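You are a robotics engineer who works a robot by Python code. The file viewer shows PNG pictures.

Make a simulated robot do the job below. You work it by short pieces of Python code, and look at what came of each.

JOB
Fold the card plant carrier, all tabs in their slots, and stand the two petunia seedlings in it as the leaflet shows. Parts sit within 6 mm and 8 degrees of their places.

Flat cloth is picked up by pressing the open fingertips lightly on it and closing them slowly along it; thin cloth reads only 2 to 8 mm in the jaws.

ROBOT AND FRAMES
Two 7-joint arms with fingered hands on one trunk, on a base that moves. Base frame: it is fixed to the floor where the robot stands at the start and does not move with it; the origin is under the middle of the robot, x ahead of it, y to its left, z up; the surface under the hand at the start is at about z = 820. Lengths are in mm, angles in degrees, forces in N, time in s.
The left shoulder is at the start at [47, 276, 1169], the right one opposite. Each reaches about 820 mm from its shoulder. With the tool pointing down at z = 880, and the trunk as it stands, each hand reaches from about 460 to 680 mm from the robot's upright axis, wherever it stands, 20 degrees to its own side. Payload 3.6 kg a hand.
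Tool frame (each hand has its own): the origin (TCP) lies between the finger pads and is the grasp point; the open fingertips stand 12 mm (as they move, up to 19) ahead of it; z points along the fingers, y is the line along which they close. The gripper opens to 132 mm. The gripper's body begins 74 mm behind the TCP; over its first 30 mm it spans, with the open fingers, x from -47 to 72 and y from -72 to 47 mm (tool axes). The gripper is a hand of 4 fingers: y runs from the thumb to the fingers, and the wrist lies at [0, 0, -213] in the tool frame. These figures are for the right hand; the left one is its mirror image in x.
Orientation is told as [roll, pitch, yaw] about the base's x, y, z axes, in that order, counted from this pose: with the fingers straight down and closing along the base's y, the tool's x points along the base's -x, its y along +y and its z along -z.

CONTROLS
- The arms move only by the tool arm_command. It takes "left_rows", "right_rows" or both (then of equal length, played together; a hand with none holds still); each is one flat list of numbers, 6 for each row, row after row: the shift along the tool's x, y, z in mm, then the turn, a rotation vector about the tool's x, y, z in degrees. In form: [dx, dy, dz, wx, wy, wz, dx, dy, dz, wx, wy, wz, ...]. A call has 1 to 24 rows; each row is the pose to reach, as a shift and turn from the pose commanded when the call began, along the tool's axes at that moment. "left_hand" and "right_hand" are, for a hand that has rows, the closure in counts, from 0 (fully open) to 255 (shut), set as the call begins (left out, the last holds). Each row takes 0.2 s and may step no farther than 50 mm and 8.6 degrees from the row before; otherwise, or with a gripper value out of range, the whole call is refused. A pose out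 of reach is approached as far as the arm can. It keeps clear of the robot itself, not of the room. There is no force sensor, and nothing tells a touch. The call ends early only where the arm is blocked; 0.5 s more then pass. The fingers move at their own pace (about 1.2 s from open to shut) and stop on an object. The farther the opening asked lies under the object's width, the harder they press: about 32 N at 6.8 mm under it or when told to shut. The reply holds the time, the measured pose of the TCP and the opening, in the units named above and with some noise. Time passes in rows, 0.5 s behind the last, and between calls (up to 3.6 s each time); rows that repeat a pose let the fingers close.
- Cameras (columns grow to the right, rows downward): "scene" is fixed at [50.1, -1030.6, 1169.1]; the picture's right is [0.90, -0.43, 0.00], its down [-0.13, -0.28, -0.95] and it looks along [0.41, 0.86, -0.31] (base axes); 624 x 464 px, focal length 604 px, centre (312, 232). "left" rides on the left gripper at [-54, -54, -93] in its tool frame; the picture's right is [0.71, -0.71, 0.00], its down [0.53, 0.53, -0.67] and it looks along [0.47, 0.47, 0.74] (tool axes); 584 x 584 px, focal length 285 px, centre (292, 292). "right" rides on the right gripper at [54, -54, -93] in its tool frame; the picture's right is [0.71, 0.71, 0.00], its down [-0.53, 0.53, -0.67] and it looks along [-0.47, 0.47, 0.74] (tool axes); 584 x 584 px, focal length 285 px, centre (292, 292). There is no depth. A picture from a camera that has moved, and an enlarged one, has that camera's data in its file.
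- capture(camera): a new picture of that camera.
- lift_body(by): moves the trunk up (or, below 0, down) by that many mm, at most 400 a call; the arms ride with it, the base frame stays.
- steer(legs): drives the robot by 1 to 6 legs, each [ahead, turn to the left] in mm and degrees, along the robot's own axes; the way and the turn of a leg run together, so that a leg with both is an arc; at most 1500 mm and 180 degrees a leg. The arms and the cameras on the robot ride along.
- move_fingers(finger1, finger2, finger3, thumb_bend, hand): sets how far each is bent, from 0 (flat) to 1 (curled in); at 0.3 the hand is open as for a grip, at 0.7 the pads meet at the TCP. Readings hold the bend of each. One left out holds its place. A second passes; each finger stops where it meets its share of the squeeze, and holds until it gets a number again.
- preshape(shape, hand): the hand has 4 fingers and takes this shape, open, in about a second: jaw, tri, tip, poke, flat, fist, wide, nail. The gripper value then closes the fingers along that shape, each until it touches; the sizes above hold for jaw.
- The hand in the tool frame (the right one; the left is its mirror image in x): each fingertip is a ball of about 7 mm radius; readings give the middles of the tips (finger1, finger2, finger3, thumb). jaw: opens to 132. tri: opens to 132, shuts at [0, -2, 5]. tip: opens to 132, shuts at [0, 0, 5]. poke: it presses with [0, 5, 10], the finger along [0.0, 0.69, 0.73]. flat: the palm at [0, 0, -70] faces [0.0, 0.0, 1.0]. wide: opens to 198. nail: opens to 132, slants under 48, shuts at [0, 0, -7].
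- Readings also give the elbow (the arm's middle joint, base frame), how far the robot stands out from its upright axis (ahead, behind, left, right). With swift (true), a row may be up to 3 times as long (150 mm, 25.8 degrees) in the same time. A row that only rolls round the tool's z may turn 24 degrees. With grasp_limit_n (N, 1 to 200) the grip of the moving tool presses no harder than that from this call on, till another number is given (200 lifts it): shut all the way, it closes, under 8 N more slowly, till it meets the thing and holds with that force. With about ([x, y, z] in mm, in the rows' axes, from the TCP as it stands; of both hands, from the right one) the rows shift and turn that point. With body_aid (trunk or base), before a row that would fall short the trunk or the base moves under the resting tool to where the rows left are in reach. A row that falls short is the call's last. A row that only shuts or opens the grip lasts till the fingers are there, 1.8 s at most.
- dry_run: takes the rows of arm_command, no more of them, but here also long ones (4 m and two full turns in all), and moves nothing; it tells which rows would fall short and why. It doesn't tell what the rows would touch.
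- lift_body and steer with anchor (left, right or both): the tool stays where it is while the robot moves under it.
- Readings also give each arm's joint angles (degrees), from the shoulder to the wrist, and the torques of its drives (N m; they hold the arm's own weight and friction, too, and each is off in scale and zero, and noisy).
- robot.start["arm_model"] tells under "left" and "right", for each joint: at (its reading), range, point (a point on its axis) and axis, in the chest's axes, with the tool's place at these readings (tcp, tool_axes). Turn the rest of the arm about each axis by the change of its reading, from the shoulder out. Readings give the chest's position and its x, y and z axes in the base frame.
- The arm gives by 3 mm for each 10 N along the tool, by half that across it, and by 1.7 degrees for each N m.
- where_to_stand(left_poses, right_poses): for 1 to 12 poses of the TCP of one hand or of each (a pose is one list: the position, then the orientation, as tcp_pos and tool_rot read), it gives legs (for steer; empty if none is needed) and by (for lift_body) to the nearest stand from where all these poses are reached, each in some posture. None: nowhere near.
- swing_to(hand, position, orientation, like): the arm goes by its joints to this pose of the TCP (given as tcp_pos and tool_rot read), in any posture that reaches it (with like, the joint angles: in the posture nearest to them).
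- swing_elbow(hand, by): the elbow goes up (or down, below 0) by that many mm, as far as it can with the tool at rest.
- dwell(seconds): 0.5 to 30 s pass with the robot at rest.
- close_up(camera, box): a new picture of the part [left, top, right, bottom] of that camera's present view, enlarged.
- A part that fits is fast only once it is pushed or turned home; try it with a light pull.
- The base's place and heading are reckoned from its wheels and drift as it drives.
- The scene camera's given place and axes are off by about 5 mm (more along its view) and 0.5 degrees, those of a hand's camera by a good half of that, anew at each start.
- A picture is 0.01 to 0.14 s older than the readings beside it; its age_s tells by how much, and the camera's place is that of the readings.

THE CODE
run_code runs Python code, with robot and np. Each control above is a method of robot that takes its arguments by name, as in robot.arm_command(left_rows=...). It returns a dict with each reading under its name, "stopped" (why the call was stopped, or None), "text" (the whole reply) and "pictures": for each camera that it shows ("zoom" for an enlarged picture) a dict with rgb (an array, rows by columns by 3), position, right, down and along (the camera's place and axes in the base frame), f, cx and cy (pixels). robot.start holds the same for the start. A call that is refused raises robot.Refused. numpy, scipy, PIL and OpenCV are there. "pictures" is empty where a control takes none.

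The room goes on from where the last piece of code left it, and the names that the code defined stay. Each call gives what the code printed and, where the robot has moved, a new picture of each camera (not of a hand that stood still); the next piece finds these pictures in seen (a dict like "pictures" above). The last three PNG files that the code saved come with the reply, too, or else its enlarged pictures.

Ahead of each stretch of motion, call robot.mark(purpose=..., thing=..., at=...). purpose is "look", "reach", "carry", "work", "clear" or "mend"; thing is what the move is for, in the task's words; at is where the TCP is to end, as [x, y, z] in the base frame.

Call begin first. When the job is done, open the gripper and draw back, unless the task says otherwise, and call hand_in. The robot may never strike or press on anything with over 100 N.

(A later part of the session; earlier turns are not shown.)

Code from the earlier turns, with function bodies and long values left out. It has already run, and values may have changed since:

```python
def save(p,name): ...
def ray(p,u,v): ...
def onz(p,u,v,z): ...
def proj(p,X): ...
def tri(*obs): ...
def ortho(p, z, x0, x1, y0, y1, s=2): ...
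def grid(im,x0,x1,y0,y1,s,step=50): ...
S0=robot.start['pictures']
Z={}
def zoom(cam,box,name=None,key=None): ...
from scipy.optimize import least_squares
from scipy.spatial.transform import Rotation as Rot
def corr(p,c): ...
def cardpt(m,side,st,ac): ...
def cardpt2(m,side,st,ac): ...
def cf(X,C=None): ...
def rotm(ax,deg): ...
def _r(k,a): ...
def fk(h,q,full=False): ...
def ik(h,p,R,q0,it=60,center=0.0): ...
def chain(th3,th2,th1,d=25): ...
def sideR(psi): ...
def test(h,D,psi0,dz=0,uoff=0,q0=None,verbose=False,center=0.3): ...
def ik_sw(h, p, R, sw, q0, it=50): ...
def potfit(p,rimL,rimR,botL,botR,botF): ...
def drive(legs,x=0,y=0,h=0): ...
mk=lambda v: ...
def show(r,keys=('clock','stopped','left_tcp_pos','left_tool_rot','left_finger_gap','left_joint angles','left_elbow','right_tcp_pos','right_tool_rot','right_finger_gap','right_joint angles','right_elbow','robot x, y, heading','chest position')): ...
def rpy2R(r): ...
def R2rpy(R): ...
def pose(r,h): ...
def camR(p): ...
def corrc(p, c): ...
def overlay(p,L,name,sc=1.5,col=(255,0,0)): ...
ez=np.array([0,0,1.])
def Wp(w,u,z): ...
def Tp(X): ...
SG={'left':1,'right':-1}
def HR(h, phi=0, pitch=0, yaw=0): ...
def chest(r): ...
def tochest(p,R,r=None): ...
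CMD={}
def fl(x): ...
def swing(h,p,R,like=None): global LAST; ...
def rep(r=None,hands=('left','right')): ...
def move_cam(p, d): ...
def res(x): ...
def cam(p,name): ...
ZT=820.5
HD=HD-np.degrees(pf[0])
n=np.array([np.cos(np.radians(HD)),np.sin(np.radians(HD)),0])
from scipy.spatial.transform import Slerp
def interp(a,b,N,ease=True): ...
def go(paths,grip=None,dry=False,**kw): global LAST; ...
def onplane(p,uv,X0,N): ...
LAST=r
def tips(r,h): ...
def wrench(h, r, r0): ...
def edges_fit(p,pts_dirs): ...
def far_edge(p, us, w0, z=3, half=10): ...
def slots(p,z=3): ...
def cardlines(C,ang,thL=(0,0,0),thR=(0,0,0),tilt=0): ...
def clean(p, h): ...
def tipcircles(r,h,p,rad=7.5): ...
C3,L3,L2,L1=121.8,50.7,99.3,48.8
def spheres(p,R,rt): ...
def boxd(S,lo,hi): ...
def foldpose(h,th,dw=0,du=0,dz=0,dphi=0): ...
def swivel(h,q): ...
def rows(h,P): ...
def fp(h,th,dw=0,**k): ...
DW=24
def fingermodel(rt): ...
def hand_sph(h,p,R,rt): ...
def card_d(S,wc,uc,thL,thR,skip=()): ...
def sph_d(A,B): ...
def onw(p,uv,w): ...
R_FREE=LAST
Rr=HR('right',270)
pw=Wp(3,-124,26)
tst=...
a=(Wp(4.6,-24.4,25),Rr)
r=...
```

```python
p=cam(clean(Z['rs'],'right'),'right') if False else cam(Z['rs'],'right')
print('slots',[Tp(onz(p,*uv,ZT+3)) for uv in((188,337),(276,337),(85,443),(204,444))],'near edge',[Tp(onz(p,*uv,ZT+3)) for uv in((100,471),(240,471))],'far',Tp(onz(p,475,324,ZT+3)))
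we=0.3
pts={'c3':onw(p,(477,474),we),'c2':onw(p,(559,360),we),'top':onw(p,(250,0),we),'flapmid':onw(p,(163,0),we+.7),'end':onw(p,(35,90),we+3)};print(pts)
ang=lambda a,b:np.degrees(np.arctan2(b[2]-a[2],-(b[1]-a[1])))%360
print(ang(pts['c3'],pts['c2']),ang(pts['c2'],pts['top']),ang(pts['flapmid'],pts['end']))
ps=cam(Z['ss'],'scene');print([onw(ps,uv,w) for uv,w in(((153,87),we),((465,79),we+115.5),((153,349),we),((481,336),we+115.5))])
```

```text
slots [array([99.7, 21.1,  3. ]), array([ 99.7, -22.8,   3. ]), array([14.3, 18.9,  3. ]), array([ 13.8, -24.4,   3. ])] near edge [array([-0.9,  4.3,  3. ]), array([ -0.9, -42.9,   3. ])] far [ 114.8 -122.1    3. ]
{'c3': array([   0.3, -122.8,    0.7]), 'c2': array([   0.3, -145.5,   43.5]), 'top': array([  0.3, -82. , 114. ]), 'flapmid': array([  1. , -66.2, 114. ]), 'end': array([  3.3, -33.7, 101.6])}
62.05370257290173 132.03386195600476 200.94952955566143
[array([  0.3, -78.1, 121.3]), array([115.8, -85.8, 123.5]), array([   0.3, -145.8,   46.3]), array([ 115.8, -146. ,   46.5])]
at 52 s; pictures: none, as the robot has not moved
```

```python
def chainT(s,uc,th,d):
    e,phi,cs=chain(*th,d=d);return [np.array([uc+s*x[0],1.5+x[1]]) for x in(*cs,e)]
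def segd(X,A,B):
    e=(B-A)/np.linalg.norm(B-A);return (X-A)@np.array([-e[1],e[0]])
def rs(x):
    c3,c2,c1,e=chainT(-1,x[0],x[1:4],L1);we=x[4]
    g=lambda uv,dw=0:onw(p,uv,we+dw)[1:]
    return np.r_[g((477,474))-c3,g((559,360))-c2,segd(g((250,0)),c2,c1),segd(g((400,176)),c2,c1),segd(g((163,0),.7),c1,e),g((35,90),3)-e,(we+0.3)/0.7]
f=least_squares(rs,[-1.5,62,70,69,0]);print(f.x,f.fun)
UCR=f.x[0];THR=f.x[1:4];DP=25.35
def gp(h,th,w,uc,du=0,dz=0,dphi=0,d=None):
    (u,z),phi,_=chain(*th,d=d or DP);return Wp(w,uc+SG[h]*u+du,1.5+z+dz),HR(h,phi+dphi)
pre=gp('right',THR,-19,UCR,dz=-1);print(Tp(pre[0]))
mid=(Wp(-28,-100,66),HR('right',238))
P={'right':interp(CMD['right'],mid,4,False)+interp(mid,pre,5,False)}
SL=hand_sph('left',*CMD['left'],24)
print([(card_d(hand_sph('right',*x,22),57.3,UCR,(0,70,69),THR),sph_d(SL,hand_sph('right',*x,22))) for x in P['right']])
robot.mark(purpose='mend',thing='card plant carrier: take the right end flap again',at=fl(pre[0]))
r=go(P,{'right':195});rep()
q=cam(zoom('right',[192,130,392,330],key='rpre'),'right');overlay(q,cardlines(Wp(57.3,UCR,3),-HD,(0,70,69),THR)+tipcircles(LAST,'right',q),'a.png')
```

```text
[ 0.3 60.5 72.4 67.6 -0.5] [-1.3 -0.1  1.1 -1.7 -0.5 -1.2  0.2 -1.2  0.4 -0.2]
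[-19.  -55.1 108.5]
[(('wallR', 8.3), 113.4), (('topR', 10.7), 104.2), (('topR', 12.8), 98.0), (('topR', 15.1), 94.7), (('topR', 13.3), 87.2), (('topR', 12.0), 76.9), (('flapR', 9.8), 67.5), (('flapR', 7.9), 61.1), (('flapR', 11.4), 57.3)]
t 53.8 stopped None chest [-516.7   26.1  327.7]
left T [28.7 74.6 26. ]  err [-0.3 -1.4  3.2] rot [-0.1 -0.  -0.1] gap 35.4 q [44.2, 20.3, -53.0, 97.7, 6.0, -73.1, -78.0] 
    tips [[-24.3, 0.3, 4.5], [-0.1, 24.6, 6.3], [24.8, -0.5, 4.8], [0.3, -25.8, 6.4]] tau [7.38, 1.93, 3.6, 0.82, 0.65, -0.27, 0.08]
right T [-18.8 -55.6 107.9]  err [ 0.2 -0.5 -0.6] rot [ 0.1 -0.1 -0.1] gap 30.1 q [36.0, 23.7, -66.4, 110.3, -48.1, -81.1, -73.0] 
    tips [[21.6, -0.6, 6.0], [-0.2, 22.4, 4.5], [-21.6, -0.6, 5.5], [-0.2, -22.7, 5.4]] tau [10.31, 0.56, 4.04, 3.71, -0.61, 0.11, -0.15]
at 54 s; pictures: scene, right, a.png
```

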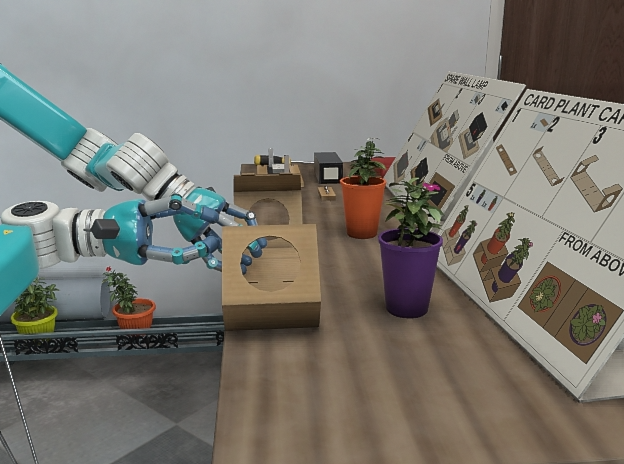

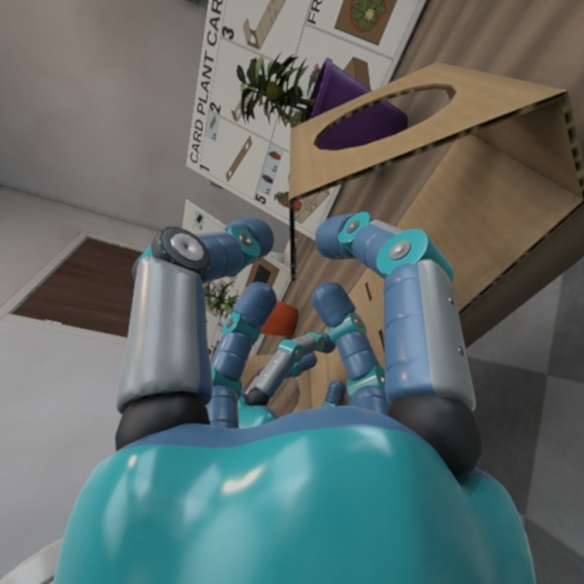

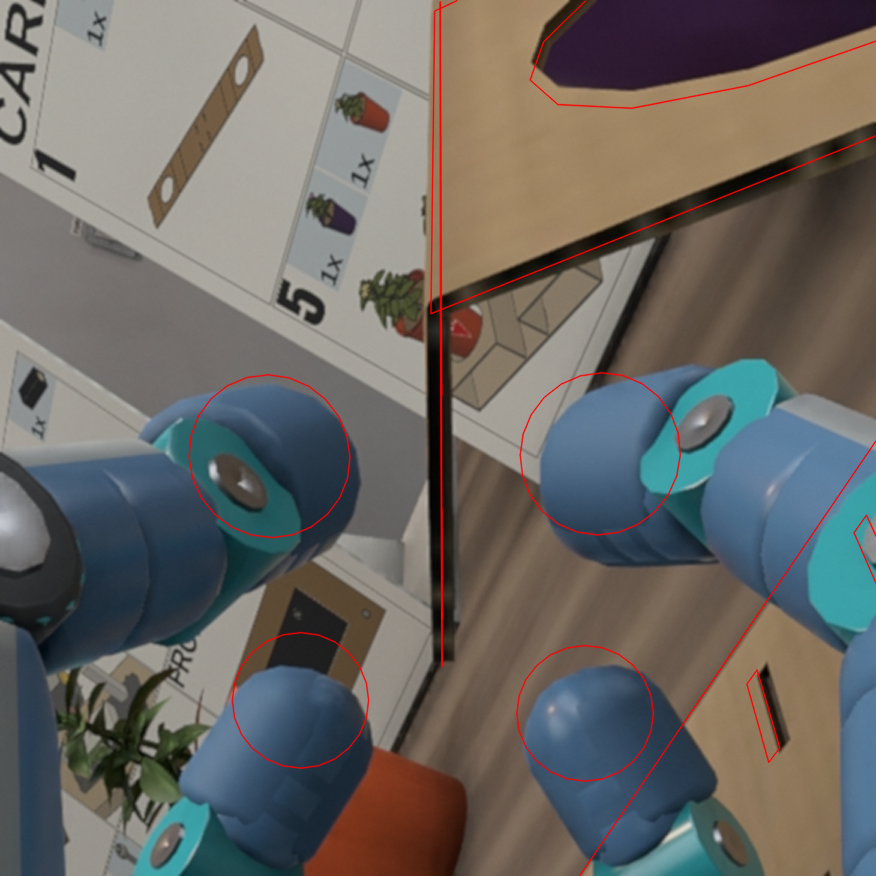

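```python
MOUNT={}
for h in SG:
    acc=[]
    for rd,pp in((robot.start,S0[h]),):
        p0,R0=pose(rd,h);acc.append((R0.T@(pp['position']-p0),R0.T@camR(pp)))
    print(h,acc[0][0].round(2).tolist(),acc[0][1].T.round(4).tolist())
p0,R0=pose(LAST,'right');print((R0.T@(seen['right']['position']-p0)).round(2).tolist(),(R0.T@camR(seen['right'])).T.round(4).tolist())
for i in range(4):
    z=zoom('right',[192,130,392,330]);print((R0.T@(z['position']-p0)).round(2).tolist(),(R0.T@camR(z)).T.round(4).tolist())
```

```text
left [-52.9, -54.51, -92.7] [[0.7055, -0.7087, -0.0011], [0.5263, 0.525, -0.6688], [0.4746, 0.4714, 0.7434]]
right [52.7, -51.44, -89.49] [[0.7076, 0.7066, -0.0014], [-0.5274, 0.5269, -0.6666], [-0.4703, 0.4724, 0.7454]]
[51.69, -51.98, -91.22] [[0.7054, 0.7088, -0.0021], [-0.528, 0.5236, -0.6686], [-0.4728, 0.4728, 0.7436]]
[51.69, -51.98, -91.22] [[0.7054, 0.7088, -0.0021], [-0.528, 0.5236, -0.6686], [-0.4728, 0.4728, 0.7436]]
[51.69, -51.98, -91.22] [[0.7054, 0.7088, -0.0021], [-0.528, 0.5236, -0.6686], [-0.4728, 0.4728, 0.7436]]
[51.69, -51.98, -91.22] [[0.7054, 0.7088, -0.0021], [-0.528, 0.5236, -0.6686], [-0.4728, 0.4728, 0.7436]]
[51.69, -51.98, -91.22] [[0.7054, 0.7088, -0.0021], [-0.528, 0.5236, -0.6686], [-0.4728, 0.4728, 0.7436]]
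at 54 s; pictures: 143_zoom.png, 144_zoom.png, 145_zoom.png
```

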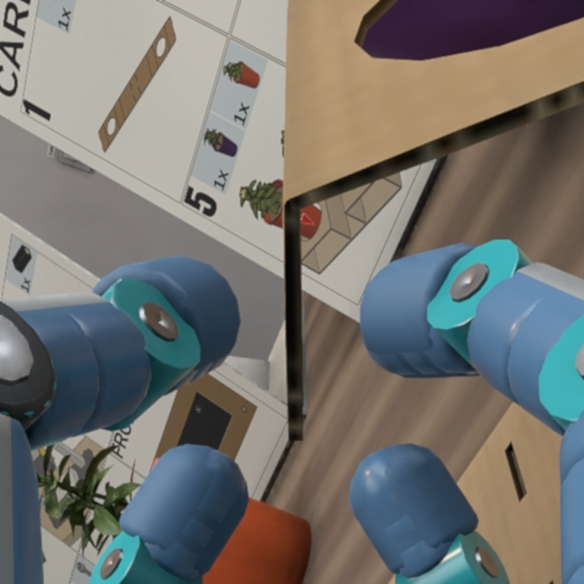

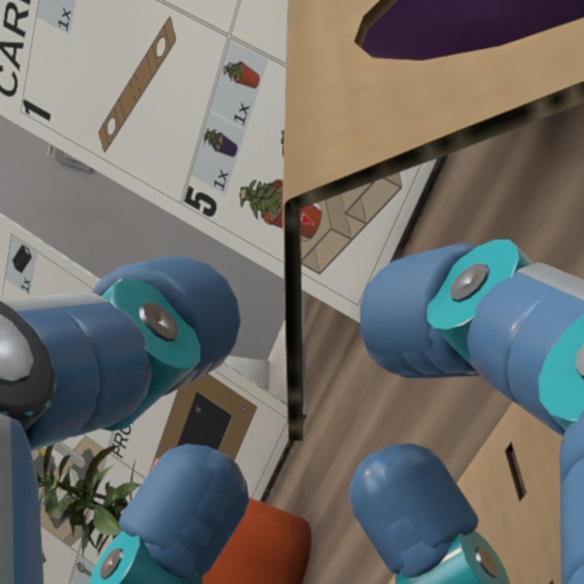

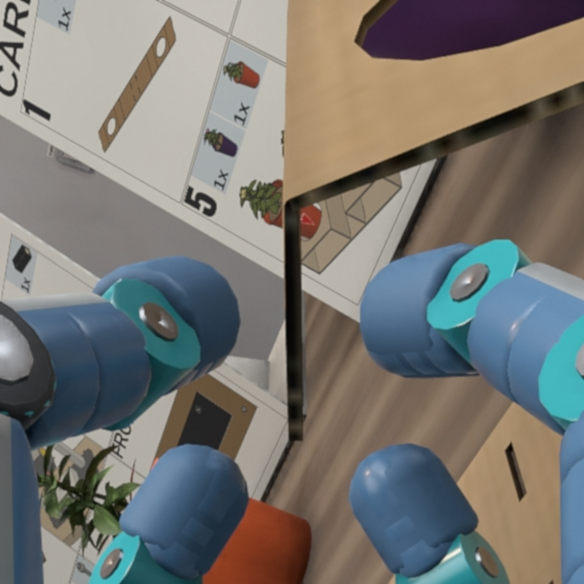

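```python
def toolcam(h,p,corr_=None):
    s=-SG[h];a=0.4722;c=np.sqrt(1-2*a*a)
    al=np.array([-s*a,a,c]);ri=np.array([.70711,s*.70711,0]);dn=np.cross(al,ri)
    q=dict(p);q.update(position=np.array([54.*s,-54,-93]),right=ri,down=dn,along=al)
    return corrc(q,TC[h] if corr_ is None else corr_)
TC={'right':np.array([-0.8,0.5,-3,-0.26,-0.15,0]),'left':np.array([0.8,0.3,1,-0.1,0,0.26])}
def flap_in_tool(h,p,uv_c1,uv_end,ln=48.8-1.5):
    # uv_c1: middle of the flap's edge at the top panel's underside; returns (along flap, normal, z) of both points
    q=toolcam(h,p);s=-SG[h];f=np.array([-s,1,0])/np.sqrt(2);nn=np.array([1,s,0])/np.sqrt(2)
    o,d1=ray(q,*uv_c1);_,d2=ray(q,*uv_end)
    A=np.array([[-d1@f,d2@f],[-d1[2],d2[2]]]);t=np.linalg.solve(A,[ln,2.9])
    return [np.array([X@f,X@nn,X[2]]).round(1) for X in(o+t[0]*d1,o+t[1]*d2)]
Zfirst=dict(Z['rpre']);Zfirst.update(f=284.6*584/150,cx=(292-222)*584/150,cy=(292-215)*584/150)
print(Z['rpre']['f'],284.6*584/200,Z['rpre']['cx'],Z['rpre']['cy'])
print('first pinch',flap_in_tool('right',Zfirst,(288,80),(288,393)))
print('now',flap_in_tool('right',Z['rpre'],(293,209),(296,440),48.8-1.2))
```

```text
831.1 831.0320000000002 292.0 473.0
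first pinch [array([-21.8,   0.4,  -1.9]), array([25.5,  0.8,  1. ])]
now [array([-23.6,  -1. ,  23.6]), array([24. , -0.5, 26.5])]
at 54 s; pictures: none, as the robot has not moved
```

```python
TC['right'][2]=-6
def axes(h,R):
    s=-SG[h];return R@np.array([-s,1,0])/np.sqrt(2),R@np.array([1,s,0])/np.sqrt(2)
p0,R0=CMD['right'];f_,n_=axes('right',R0)
tg=(p0-2*f_-1.2*n_+23.0*n,R0);print(Tp(tg[0]))
r=go({'right':interp(CMD['right'],tg,3)})
r=go({'right':[tg]},{'right':255});rep()
z=zoom('right',[222,215,372,365],'a.png','ri3');zoom('scene',[170,200,290,290],'b.png')
```

```text
[  4.  -56.5 110.3]
t 56.2 stopped None chest [-516.4   26.1  327.7]
left T [28.8 74.6 26. ]  err [-0.2 -1.4  3.2] rot [-0.1 -0.  -0.1] gap 35.4 q [44.2, 20.3, -53.0, 97.8, 6.0, -73.1, -78.0] 
    tips [[-24.9, 0.6, 5.4], [-0.4, 24.4, 4.6], [24.8, -0.5, 4.8], [0.3, -25.8, 6.4]] tau [7.96, 1.61, 4.0, 0.54, 0.68, -0.4, 0.05]
right T [  4.2 -55.8 110.5]  err [0.2 0.7 0.2] rot [0.  0.1 0.1] gap 3.3 q [38.4, 24.1, -65.4, 107.1, -45.7, -78.9, -71.6] 
    tips [[7.6, 0.0, 5.0], [0.2, 6.2, 5.7], [-7.5, 0.7, 4.8], [0.9, -7.9, 4.6]] tau [10.44, -0.05, 3.96, 3.31, -0.67, 0.03, -0.12]
at 56 s; pictures: scene, right, a.png, b.png
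```

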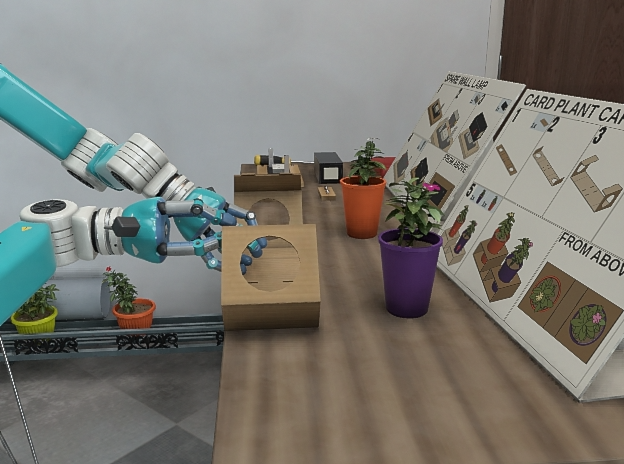

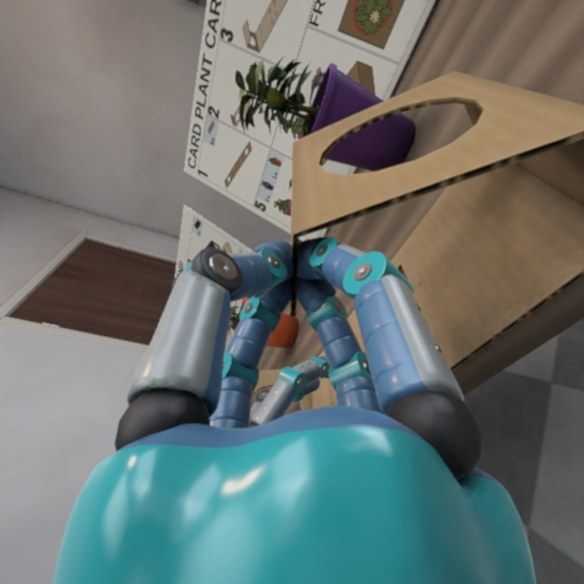

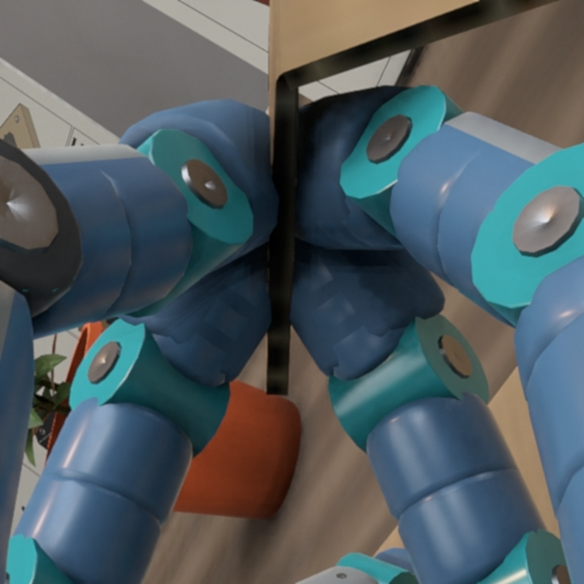

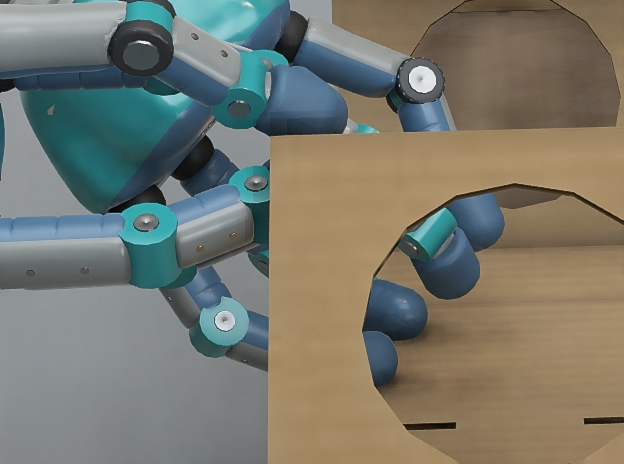

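```python
print('first',flap_in_tool('right',Zfirst,(288,80),(288,393)),'now',flap_in_tool('right',Z['ri3'],(288,86),(277.5,394),48.8-1.1))
def blendpath(h,th0,th1,N,w,uc,du=0,dz=0,dphi=0):
    a0=gp(h,th0,w,uc);dp0=CMD[h][0]-a0[0];dR0=Rot.from_matrix(CMD[h][1]@a0[1].T).as_rotvec();out=[]
    for i in range(1,N+1):
        t=i/N;t=0.6*t+0.4*(3*t*t-2*t**3);th=np.array(th0)*(1-t)+np.array(th1)*t
        p,R=gp(h,th,w,uc,du*t,dz*t,dphi*t);out.append((p+dp0*(1-t),Rot.from_rotvec(dR0*(1-t)).as_matrix()@R))
    return out
P={'right':blendpath('right',THR,(85.5,90,90),11,4.0,-1.9,du=-0.5,dz=-1,dphi=2)}
robot.mark(purpose='mend',thing='card plant carrier: right tabs back into their slots',at=fl(gp('right',(90,90,90),4,-1.9)[0]))
r=go(P);rep();R_FREE=r
zoom('left',[230,240,370,380],'a.png','li');zoom('right',[222,205,372,355],'b.png','ri')
```

```text
first [array([-23.8,   0.4,  -4.1]), array([23.5,  0.8, -1.2])] now [array([-22. ,   0.4,  -2.2]), array([25.7, -0.5,  0.7])]
t 58.8 stopped None chest [-516.3   26.1  327.2]
left T [28.8 74.5 26. ]  err [-0.2 -1.5  3.2] rot [-0.1  0.1 -0.1] gap 35.8 q [44.2, 20.3, -52.9, 97.8, 6.1, -73.2, -78.0] 
    tips [[-24.9, 0.6, 5.4], [-0.4, 24.4, 4.6], [24.8, -0.5, 4.8], [0.3, -25.8, 6.4]] tau [7.85, 1.19, 3.38, 0.22, 0.46, -0.56, 0.1]
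right T [  4.8 -27.7  33. ]  err [ 0.8 -0.5 -0.6] rot [ 0.1  0.2 -0.5] gap 3.4 q [48.4, 19.3, -84.7, 90.6, -42.5, -86.6, -118.2] 
    tips [[7.6, 0.0, 5.0], [0.2, 6.2, 5.7], [-7.5, 0.7, 4.8], [0.9, -7.9, 4.6]] tau [11.09, -0.68, 3.78, 3.09, -0.82, -0.07, -0.2]
at 59 s; pictures: scene, right, a.png, b.png
```

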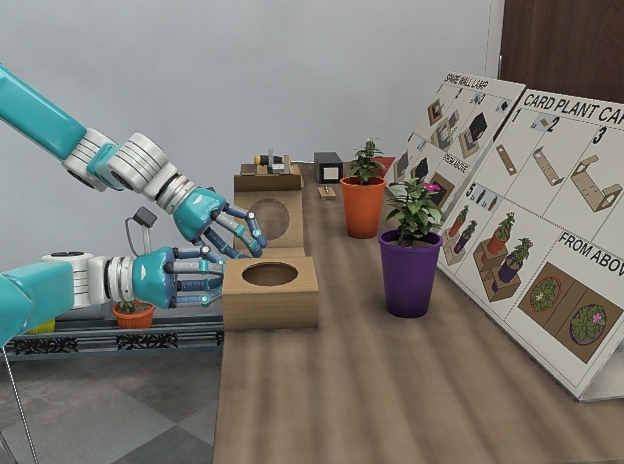

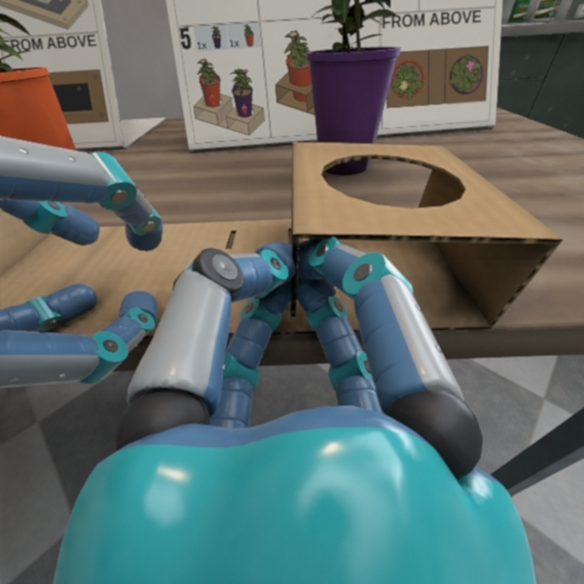

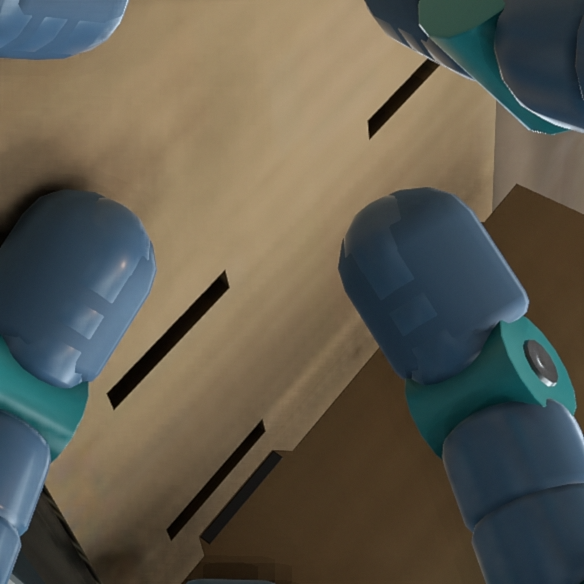

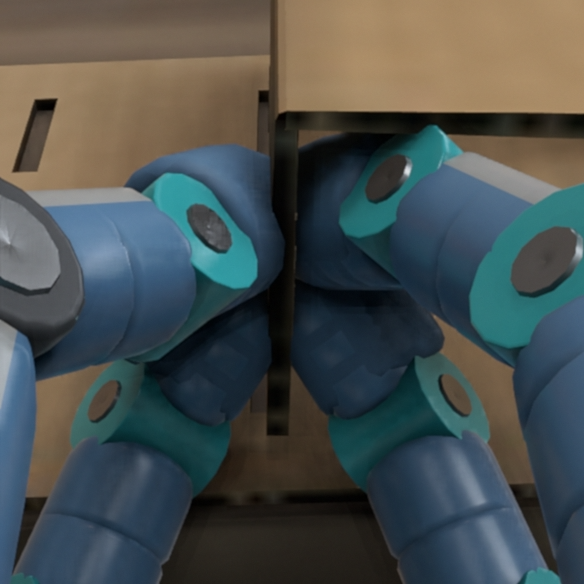

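```python
def worldcam(h,p,ps=None):
    q=toolcam(h,p);pp,R=ps or CMD[h];q['position']=pp+R@q['position']
    for k in('right','down','along'):q[k]=R@q[k]
    return q
q=worldcam('right',Z['ri'])
sl=[Tp(onz(q,*uv,ZT+3.6)) for uv in((251,410),(258,91),(257,145),(36,99),(56,99))];print(sl)
fb=[onw(q,uv,2.5) for uv in((267,435),(288,435),(277,131),(299,131))];print(fb)
Xb=Wp(*((fb[0]+fb[1])/2));Xt=Wp(*((fb[2]+fb[3])/2));Xtab=Xb+(Xb-Xt)/np.linalg.norm(Xb-Xt)*1.5
loc=CMD['right'][1].T@(Xtab-CMD['right'][0])
fin=gp('right',(90,90,90),4.0,-1.9,du=-0.5,dz=-1,dphi=2);print('tab at the end',Tp(fin[0]+fin[1]@loc),'slot middle',sl[0][1]-2.3)
du=-0.5+(sl[0][1]-2.3-Tp(fin[0]+fin[1]@loc)[1]);print(du)
g=lambda a,dz,k=1:gp('right',(a,90,90),4.0,-1.9,du=du,dz=dz,dphi=2)
r=go({'right':[g(86.5,-1),g(88,-1),g(89.3,-1),g(90,-2),g(90,-5),g(90,-8),g(90,-10.5)]});rep();print(wrench('right',r,R_FREE))
zoom('left',[240,290,330,380],'a.png','li');zoom('right',[222,205,372,355],'b.png','ri')
```

```text
[array([ 13.2, -21.7,   3.6]), array([100.5, -21.7,   3.6]), array([ 80.9, -21.7,   3.6]), array([100.8,  22.4,   3.6]), array([100.5,  18.4,   3.6])]
[array([  2.5, -24.3,  10. ]), array([  2.5, -27. ,   9.8]), array([  2.5, -27.5,  54.5]), array([  2.5, -29.7,  54.4])]
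tab at the end [  2.5 -25.2   0.6] slot middle -24.00802770404556
0.7058300882869304
t 60.6 stopped None chest [-518.    25.8  327.9]
left T [28.5 74.2 26.4]  err [-0.5 -1.8  3.6] rot [-0.1 -0.2 -0.1] gap 35.9 q [44.2, 20.3, -53.0, 97.6, 5.9, -72.9, -78.0] 
    tips [[-24.9, 0.6, 5.4], [0.5, 25.7, 5.4], [24.8, -0.5, 4.8], [0.3, -25.8, 6.4]] tau [7.46, 1.71, 3.4, 1.37, 0.77, -0.58, 0.06]
right T [  4.5 -25.6  25.7]  err [ 0.5 -2.   9.4] rot [ 0.4 -0.9 -0.4] gap 3.4 q [48.6, 18.0, -86.2, 87.4, -43.7, -86.3, -119.8] 
    tips [[7.6, 0.0, 5.0], [0.2, 6.2, 5.7], [-7.5, 0.7, 4.8], [0.9, -7.9, 4.6]] tau [2.4, -1.01, -1.48, 0.76, 3.25, 1.64, -0.11]
([1.3, 2.6, -20.0], [0.09, 0.1, -0.08])
at 61 s; pictures: scene, right, a.png, b.png
```

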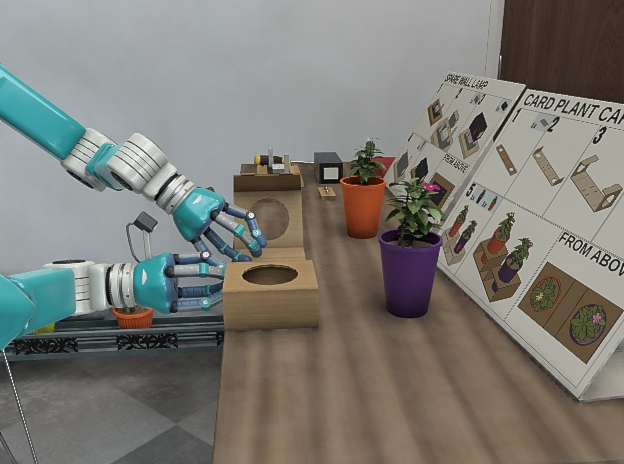

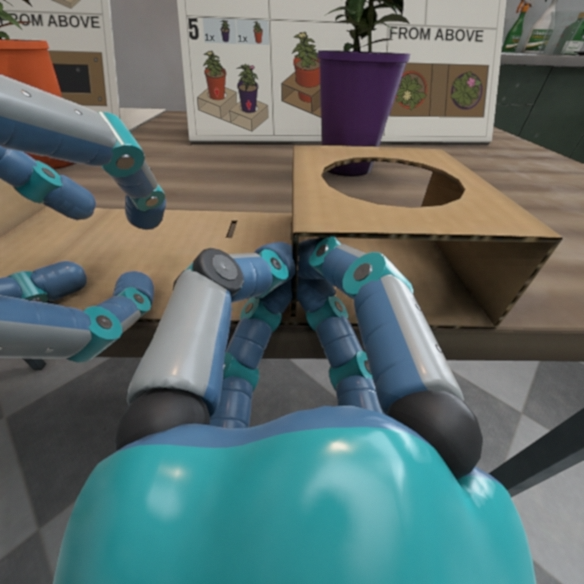

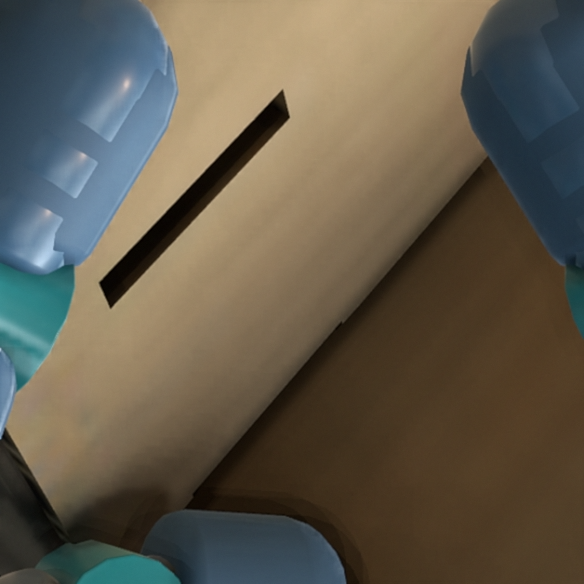

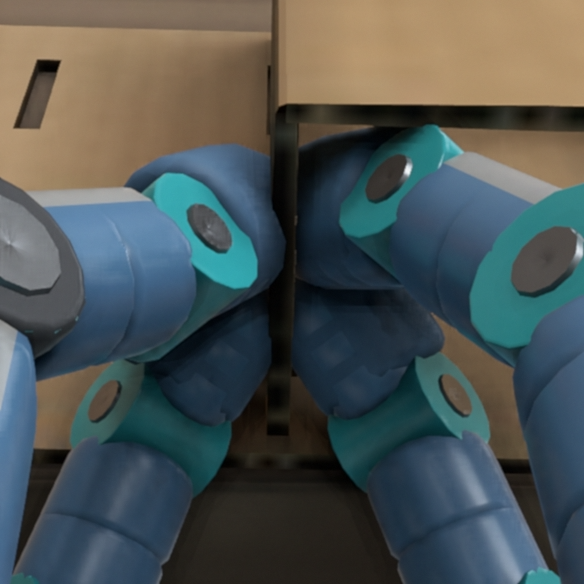

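```python
r=go({'right':[g(90,-5),g(90,-0.5),g(90,2.2)]});rep();print(wrench('right',r,R_FREE))
zoom('left',[240,290,330,380],'a.png','li');zoom('right',[222,205,372,355],'b.png','ri')
```

```text
t 61.7 stopped None chest [-515.7   26.1  327.3]
left T [28.6 74.4 26.5]  err [-0.4 -1.6  3.7] rot [-0.1 -0.  -0.2] gap 35.5 q [44.3, 20.2, -52.9, 97.9, 6.1, -73.4, -78.0] 
    tips [[-25.5, 0.0, 6.8], [0.5, 25.7, 5.4], [24.8, -0.5, 4.8], [0.3, -25.8, 6.4]] tau [8.07, 1.45, 3.36, 0.06, 0.49, -0.55, 0.08]
right T [  3.9 -23.4  26.8]  err [-0.1  0.3 -2.3] rot [ 0.4  0.3 -0.3] gap 3.4 q [48.8, 18.5, -85.8, 89.0, -42.4, -86.5, -121.0] 
    tips [[7.6, 0.0, 5.0], [0.2, 6.2, 5.7], [-7.5, 0.7, 4.8], [0.9, -7.9, 4.6]] tau [12.34, -0.11, 4.5, 2.94, -1.15, -0.03, -0.16]
([2.3, 0.2, 1.3], [0.03, -0.03, 0.08])
at 62 s; pictures: scene, a.png, b.png
```

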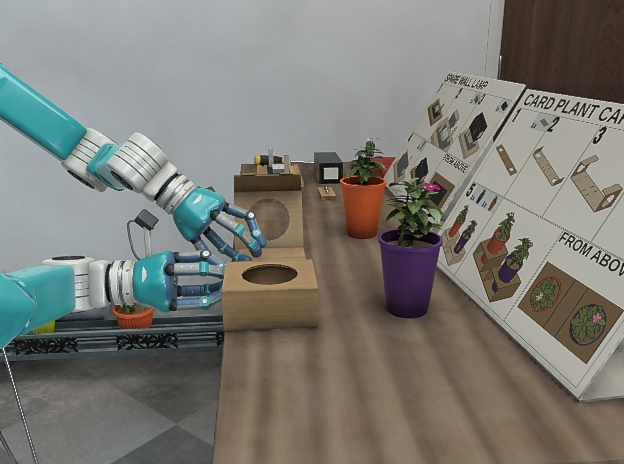

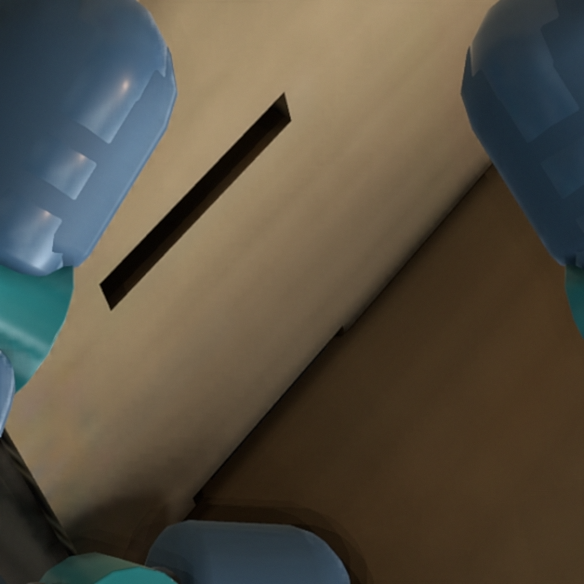

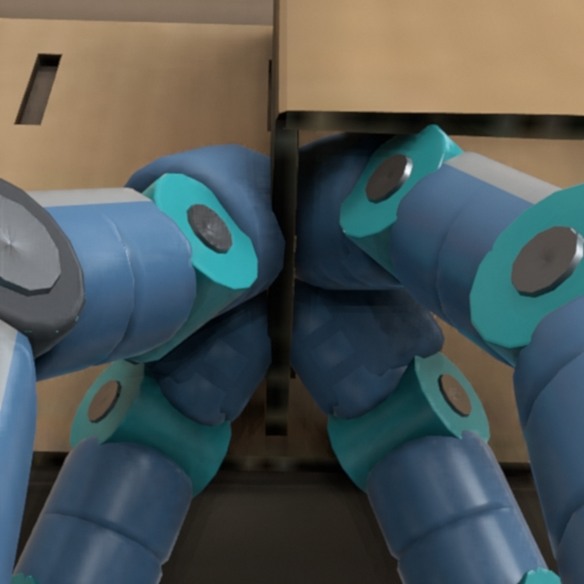

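```python
a=g(90,-2.0)
r=go({'right':[g(90,-1),g(90,-4),a]})
robot.mark(purpose='clear',thing='card plant carrier, right end flap',at=fl(a[0]-22*n))
r=go({'right':[a]},{'right':237});rep()
zoom('left',[240,290,330,380],'a.png','li');zoom('right',[222,205,372,355],'b.png','ri')
```

```text
t 63.7 stopped None chest [-515.8   26.1  327.4]
left T [29.1 74.6 26. ]  err [ 0.1 -1.4  3.2] rot [-0.1 -0.  -0.2] gap 36.9 q [44.2, 20.2, -53.0, 97.7, 6.0, -73.2, -78.0] 
    tips [[-25.3, -0.1, 4.7], [0.2, 24.7, 5.2], [24.8, -0.5, 4.8], [0.3, -25.8, 6.4]] tau [7.55, 1.26, 3.57, 0.84, 0.54, -0.38, 0.1]
right T [  4.3 -24.5  25.5]  err [ 0.3 -0.8  0.6] rot [0.3 0.1 0.1] gap 9.9 q [48.7, 18.5, -86.1, 88.6, -42.7, -86.0, -120.6] 
    tips [[10.6, 0.6, 5.5], [-0.8, 10.0, 5.1], [-9.9, -0.2, 4.0], [-0.3, -9.3, 4.4]] tau [10.15, 0.37, 3.47, 2.47, -0.15, -0.08, -0.11]
at 64 s; pictures: scene, right, a.png, b.png
```

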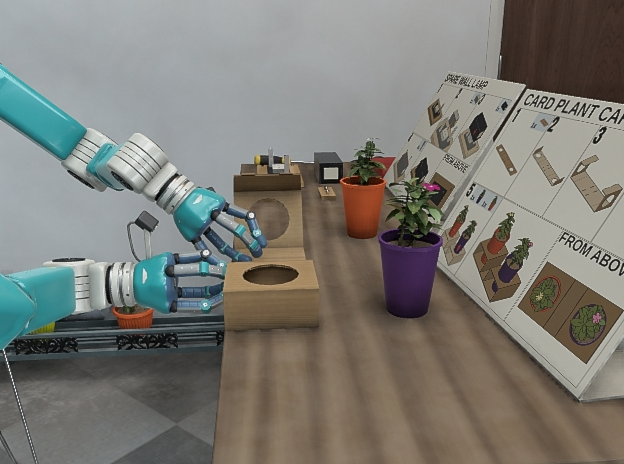

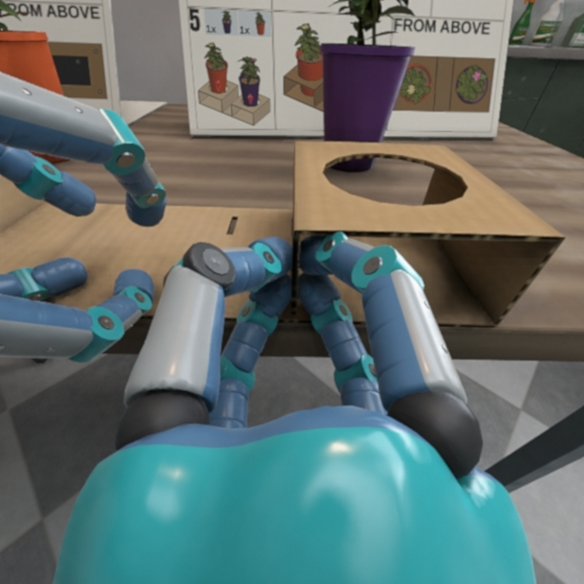

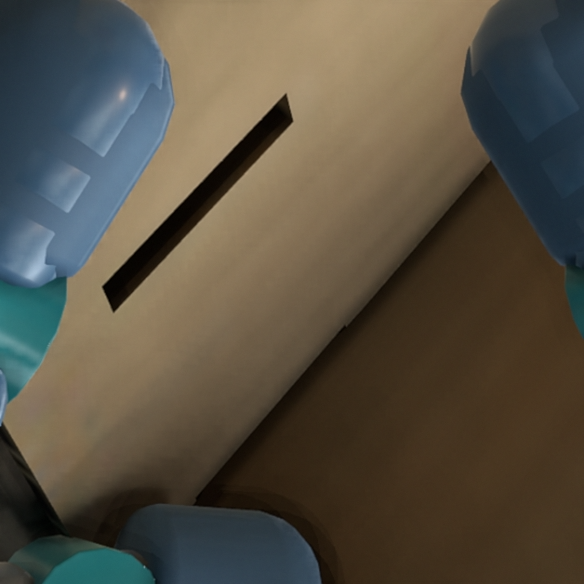

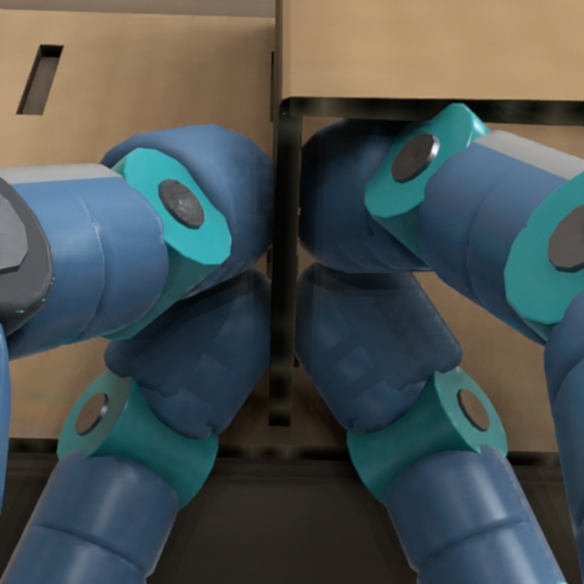

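```python
p0,R0=CMD['right']
r=go({'right':[(p0-d*n+z*ez,R0) for d,z in((3,0.2),(9,0.6),(17,1),(23,1))]},{'right':229});rep()
zoom('left',[240,290,330,380],'a.png','li');zoom('right',[200,110,584,380],'b.png','ri')
```

```text
t 64.9 stopped None chest [-516.1   26.2  327.4]
left T [28.5 74.7 26.4]  err [-0.5 -1.3  3.6] rot [-0.1 -0.  -0.2] gap 35.5 q [44.2, 20.3, -52.9, 97.9, 6.0, -73.3, -78.0] 
    tips [[-25.0, 0.2, 5.8], [1.1, 25.0, 5.8], [24.8, -0.5, 4.8], [0.3, -25.8, 6.4]] tau [8.06, 1.18, 3.43, 0.43, 0.53, -0.53, 0.07]
right T [-19.  -23.6  25.6]  err [ 0.   0.1 -0.2] rot [0.2 0.1 0.1] gap 13.6 q [47.2, 18.9, -87.2, 92.6, -44.1, -89.3, -122.2] 
    tips [[13.3, 0.5, 5.2], [-0.1, 13.6, 3.9], [-13.1, 0.7, 4.3], [-0.6, -12.8, 4.8]] tau [10.47, -0.61, 4.23, 2.44, -0.76, -0.25, -0.09]
at 65 s; pictures: scene, right, a.png, b.png
```

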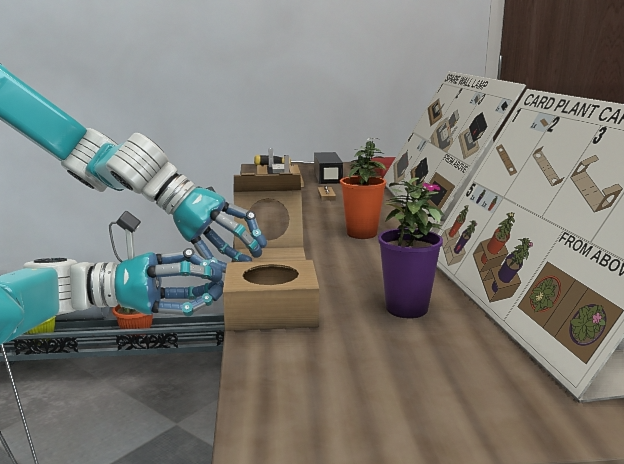

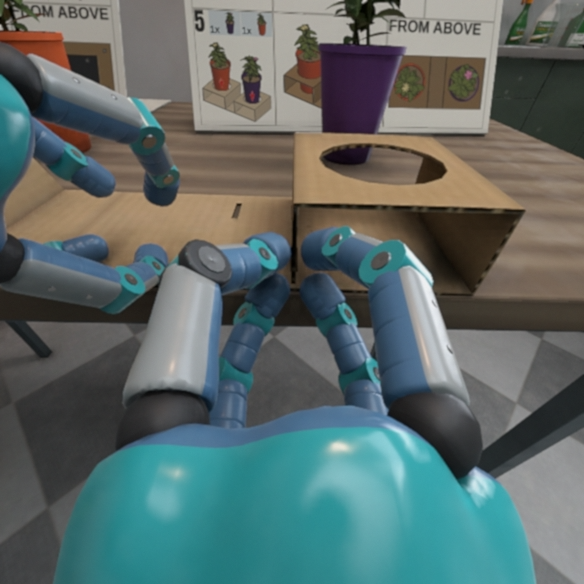

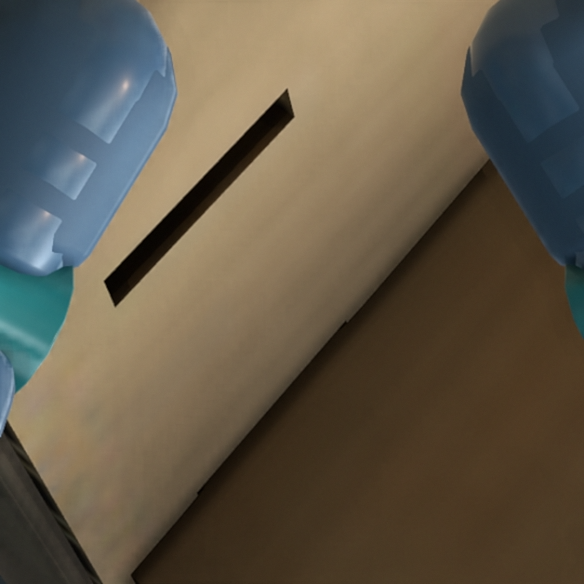

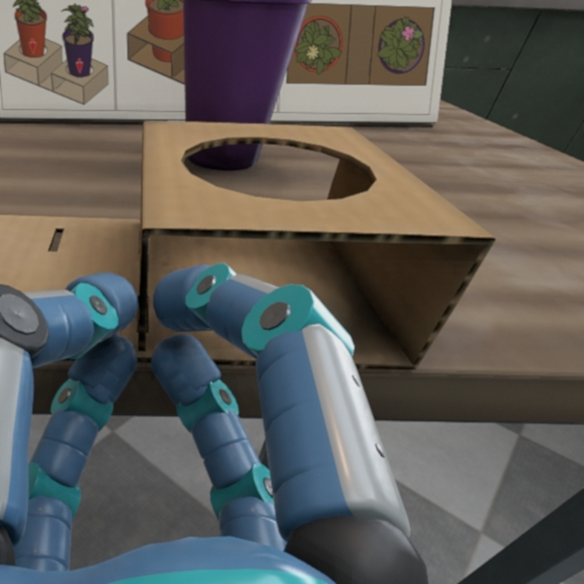

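```python
q=worldcam('right',Z['ri'])
print('box',[onw(q,uv,w) for uv,w in(((146,232),0),((491,240),0),((414,366),0),((143,347),2.5))])
ps=cam(zoom('scene',[215,160,325,270],'a.png','sl'),'scene')
overlay(ps,cardlines(Wp(57.6,0,3),-HD+.2,(0.5,70,69),(90,90,90)),'a.png')
THL=(0.5,70,69);UCL=-0.5
preL=gp('left',THL,-19,UCL,dz=-0.5);print(Tp(preL[0]))
p0=Tp(CMD['left'][0])
wayL=[(29,76,29,180,40,12),(24,77,36,180,38,12),(8,82,48,178,32,10),(-12,94,62,173,25,8),(-27,116,78,165,18,5),(-33,144,94,156,11,3),(-32,169,104,148,5,1),(-27,183,109,142,1,0)]
PL=[(Wp(*x[:3]),HR('left',*x[3:])) for x in wayL];PL+=interp(PL[-1],preL,2,False)
wayR=[(-25,-28,32,271,3,1),(-29,-39,46,270,10,2),(-27,-53,62,270,18,4),(-20,-65,76,270,26,6),(-8,-71,85,270,33,7),(6,-72,87,270,38,8),(16,-72,83,270,40,8),(19,-72,78,270,40,8),(19,-72,75.5,270,40,8),(19,-72,73.6,270,40,8)]
PR=[(Wp(*x[:3]),HR('right',*x[3:])) for x in wayR]
for a,b in zip(PL,PR):
    A,B=hand_sph('left',*a,24),hand_sph('right',*b,24);print(card_d(A,57.5,-1,THL,(90,90,90)),card_d(B,57.5,-1,THL,(90,90,90)),sph_d(A,B))
print([sph_d(B,hand_sph('left',*gp('left',(a,90,90),4,UCL),7)) for a in(30,45,60,70,80,90)])
print(go({'left':PL+[gp('left',(a,90,90),4,UCL) for a in(20,45,70,90)],'right':PR},dry=True)['text'][:200])
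```

```text
box [array([  0. , -23.4,  50.7]), array([  -0. , -123.1,   51.7]), array([  -0. , -123.5,    2.3]), array([  2.5, -24.3,   5.8])]
[-19.  185.9 111.5]
('base', 2.3) ('topR', 11.1) 37.0
('base', 9.0) ('topR', 14.4) 48.5
('base', 20.0) ('topR', 19.3) 58.9
('base', 34.4) ('topR', 14.0) 75.7
('flapL', 36.2) ('topR', 10.4) 98.2
('flapL', 24.0) ('topR', 9.3) 124.7
('flapL', 17.4) ('topR', 5.6) 147.8
('flapL', 16.4) ('topR', 0.6) 161.0
('topL', 14.2) ('topR', -1.9) 162.5
('topL', 10.6) ('topR', -3.8) 164.1
[79.9, 53.7, 32.0, 30.0, 27.1, 18.7]
every row is in reach
left fingertips at the last pose, as now bent (base frame): [[303.0, -218.0, 865.0], [303.0, -218.0, 830.0], [290.0, -251.0, 830.0], [291.0, -252.0, 865.0]]
right fingertips at t
at 65 s; pictures: scene, a.png
```

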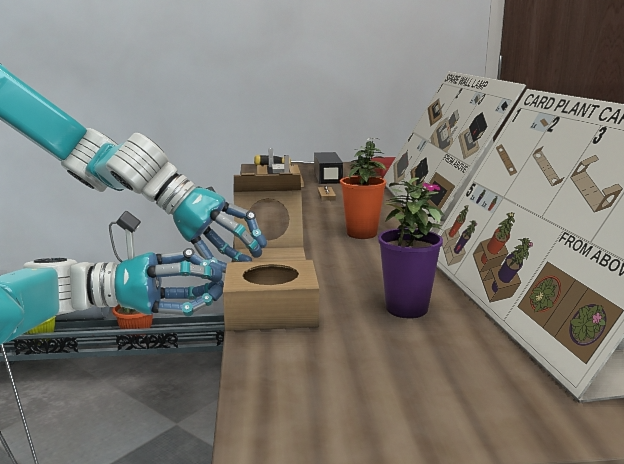

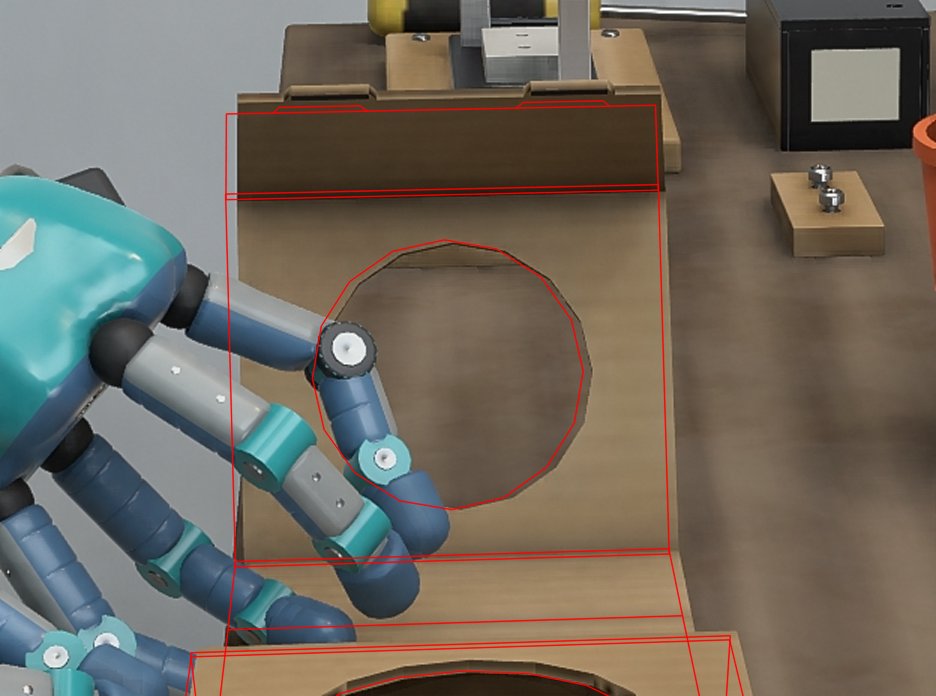

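```python
THL=(0.5,68,66)
preL=gp('left',THL,-17,UCL,dz=-0.5);PL=PL[:8]+interp(PL[7],preL,2,False)
robot.mark(purpose='reach',thing='card plant carrier: left end flap, the right hand steadies the closed box',at=fl(preL[0]))
r=go({'left':PL,'right':PR},{'right':185,'left':190});rep();print(tips(r,'right'))
zoom('left',[192,130,392,330],'a.png','lpre')
zoom('right',[0,60,380,440],'b.png','rv')
```

```text
Traceback (most recent call last):
  File "code57", line 4, in <module>
    r=go({'left':PL,'right':PR},{'right':185,'left':190});rep();print(tips(r,'right'))
  File "code20", line 33, in go
    r=robot.arm_command(**a,**kw);LAST=r
Refused: row 4 steps farther than a row can; nothing moved
at 65 s; pictures: scene
```

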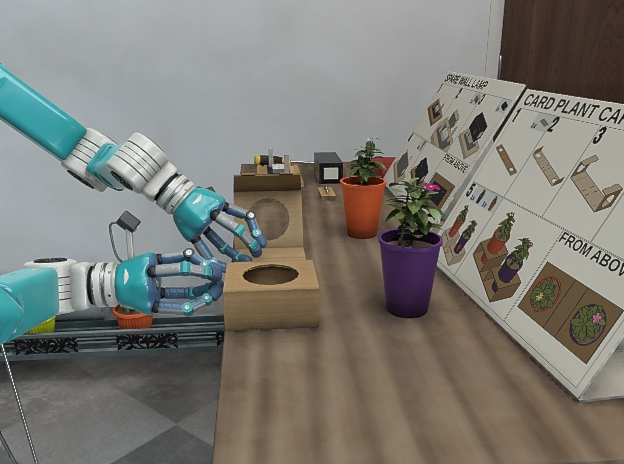

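```python
from scipy.interpolate import PchipInterpolator
def resample(h,W,N):
    W=[CMD[h]]+list(W);k=np.arange(len(W));t=np.linspace(0,len(W)-1,N+1)[1:]
    pos=PchipInterpolator(k,np.array([w[0] for w in W]))(t);rot=Slerp(k,Rot.from_matrix([w[1] for w in W]))(t).as_matrix()
    return list(zip(pos,rot))
def steps(h,P):
    a=np.vstack([np.zeros(6),np.array(rows(h,P)).reshape(-1,6)]);d=np.diff(a,axis=0)
    return np.linalg.norm(d[:,:3],axis=1).max().round(1),np.linalg.norm(d[:,3:],axis=1).max().round(1)
def auto(Ws,nmin=1,mm=40):
    for N in range(nmin,25):
        P={h:resample(h,w,N) for h,w in Ws.items()}
        if all(steps(h,v)[0]<mm and steps(h,v)[1]<8.4 for h,v in P.items()): return P
    raise Exception('too long')
P=auto({'left':PL,'right':PR},12);print(len(P['left']))
r=go(P,{'right':185,'left':190});rep();print(tips(r,'right'))
zoom('left',[192,130,392,330],'a.png','lpre')
zoom('right',[0,60,380,440],'b.png','rv')
```

```text
15
t 68.5 stopped None chest [-515.6   26.2  327.4]
left T [-17.8 189.6 110.9]  err [-0.8 -1.  -1. ] rot [ 0.1 -0.1 -0. ] gap 32.2 q [15.2, 25.1, -43.5, 118.0, -49.8, -57.8, -20.5] 
    tips [[-23.0, 0.3, 5.7], [-0.4, 23.1, 6.2], [23.9, -0.4, 5.0], [0.3, -23.5, 5.0]] tau [7.66, 1.24, 4.35, 4.36, -0.48, 0.12, 0.0]
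right T [ 19.6 -72.1  75.5]  err [ 0.6 -0.1  1.9] rot [ 0.  -0.2  0.1] gap 36.7 q [58.8, 37.5, -66.6, 110.5, 18.3, -78.2, -148.2] 
    tips [[24.2, -0.3, 4.6], [-0.6, 23.5, 5.1], [-23.5, 0.2, 4.6], [0.2, -25.1, 4.7]] tau [11.16, 2.68, 4.07, 1.1, 0.14, 0.0, -0.07]
[[ 36.5 -86.7  85.9]
 [ 14.9 -89.1  59.1]
 [ 10.1 -56.8  59.7]
 [ 32.  -52.5  86.2]]
at 69 s; pictures: scene, right, left, a.png, b.png
```

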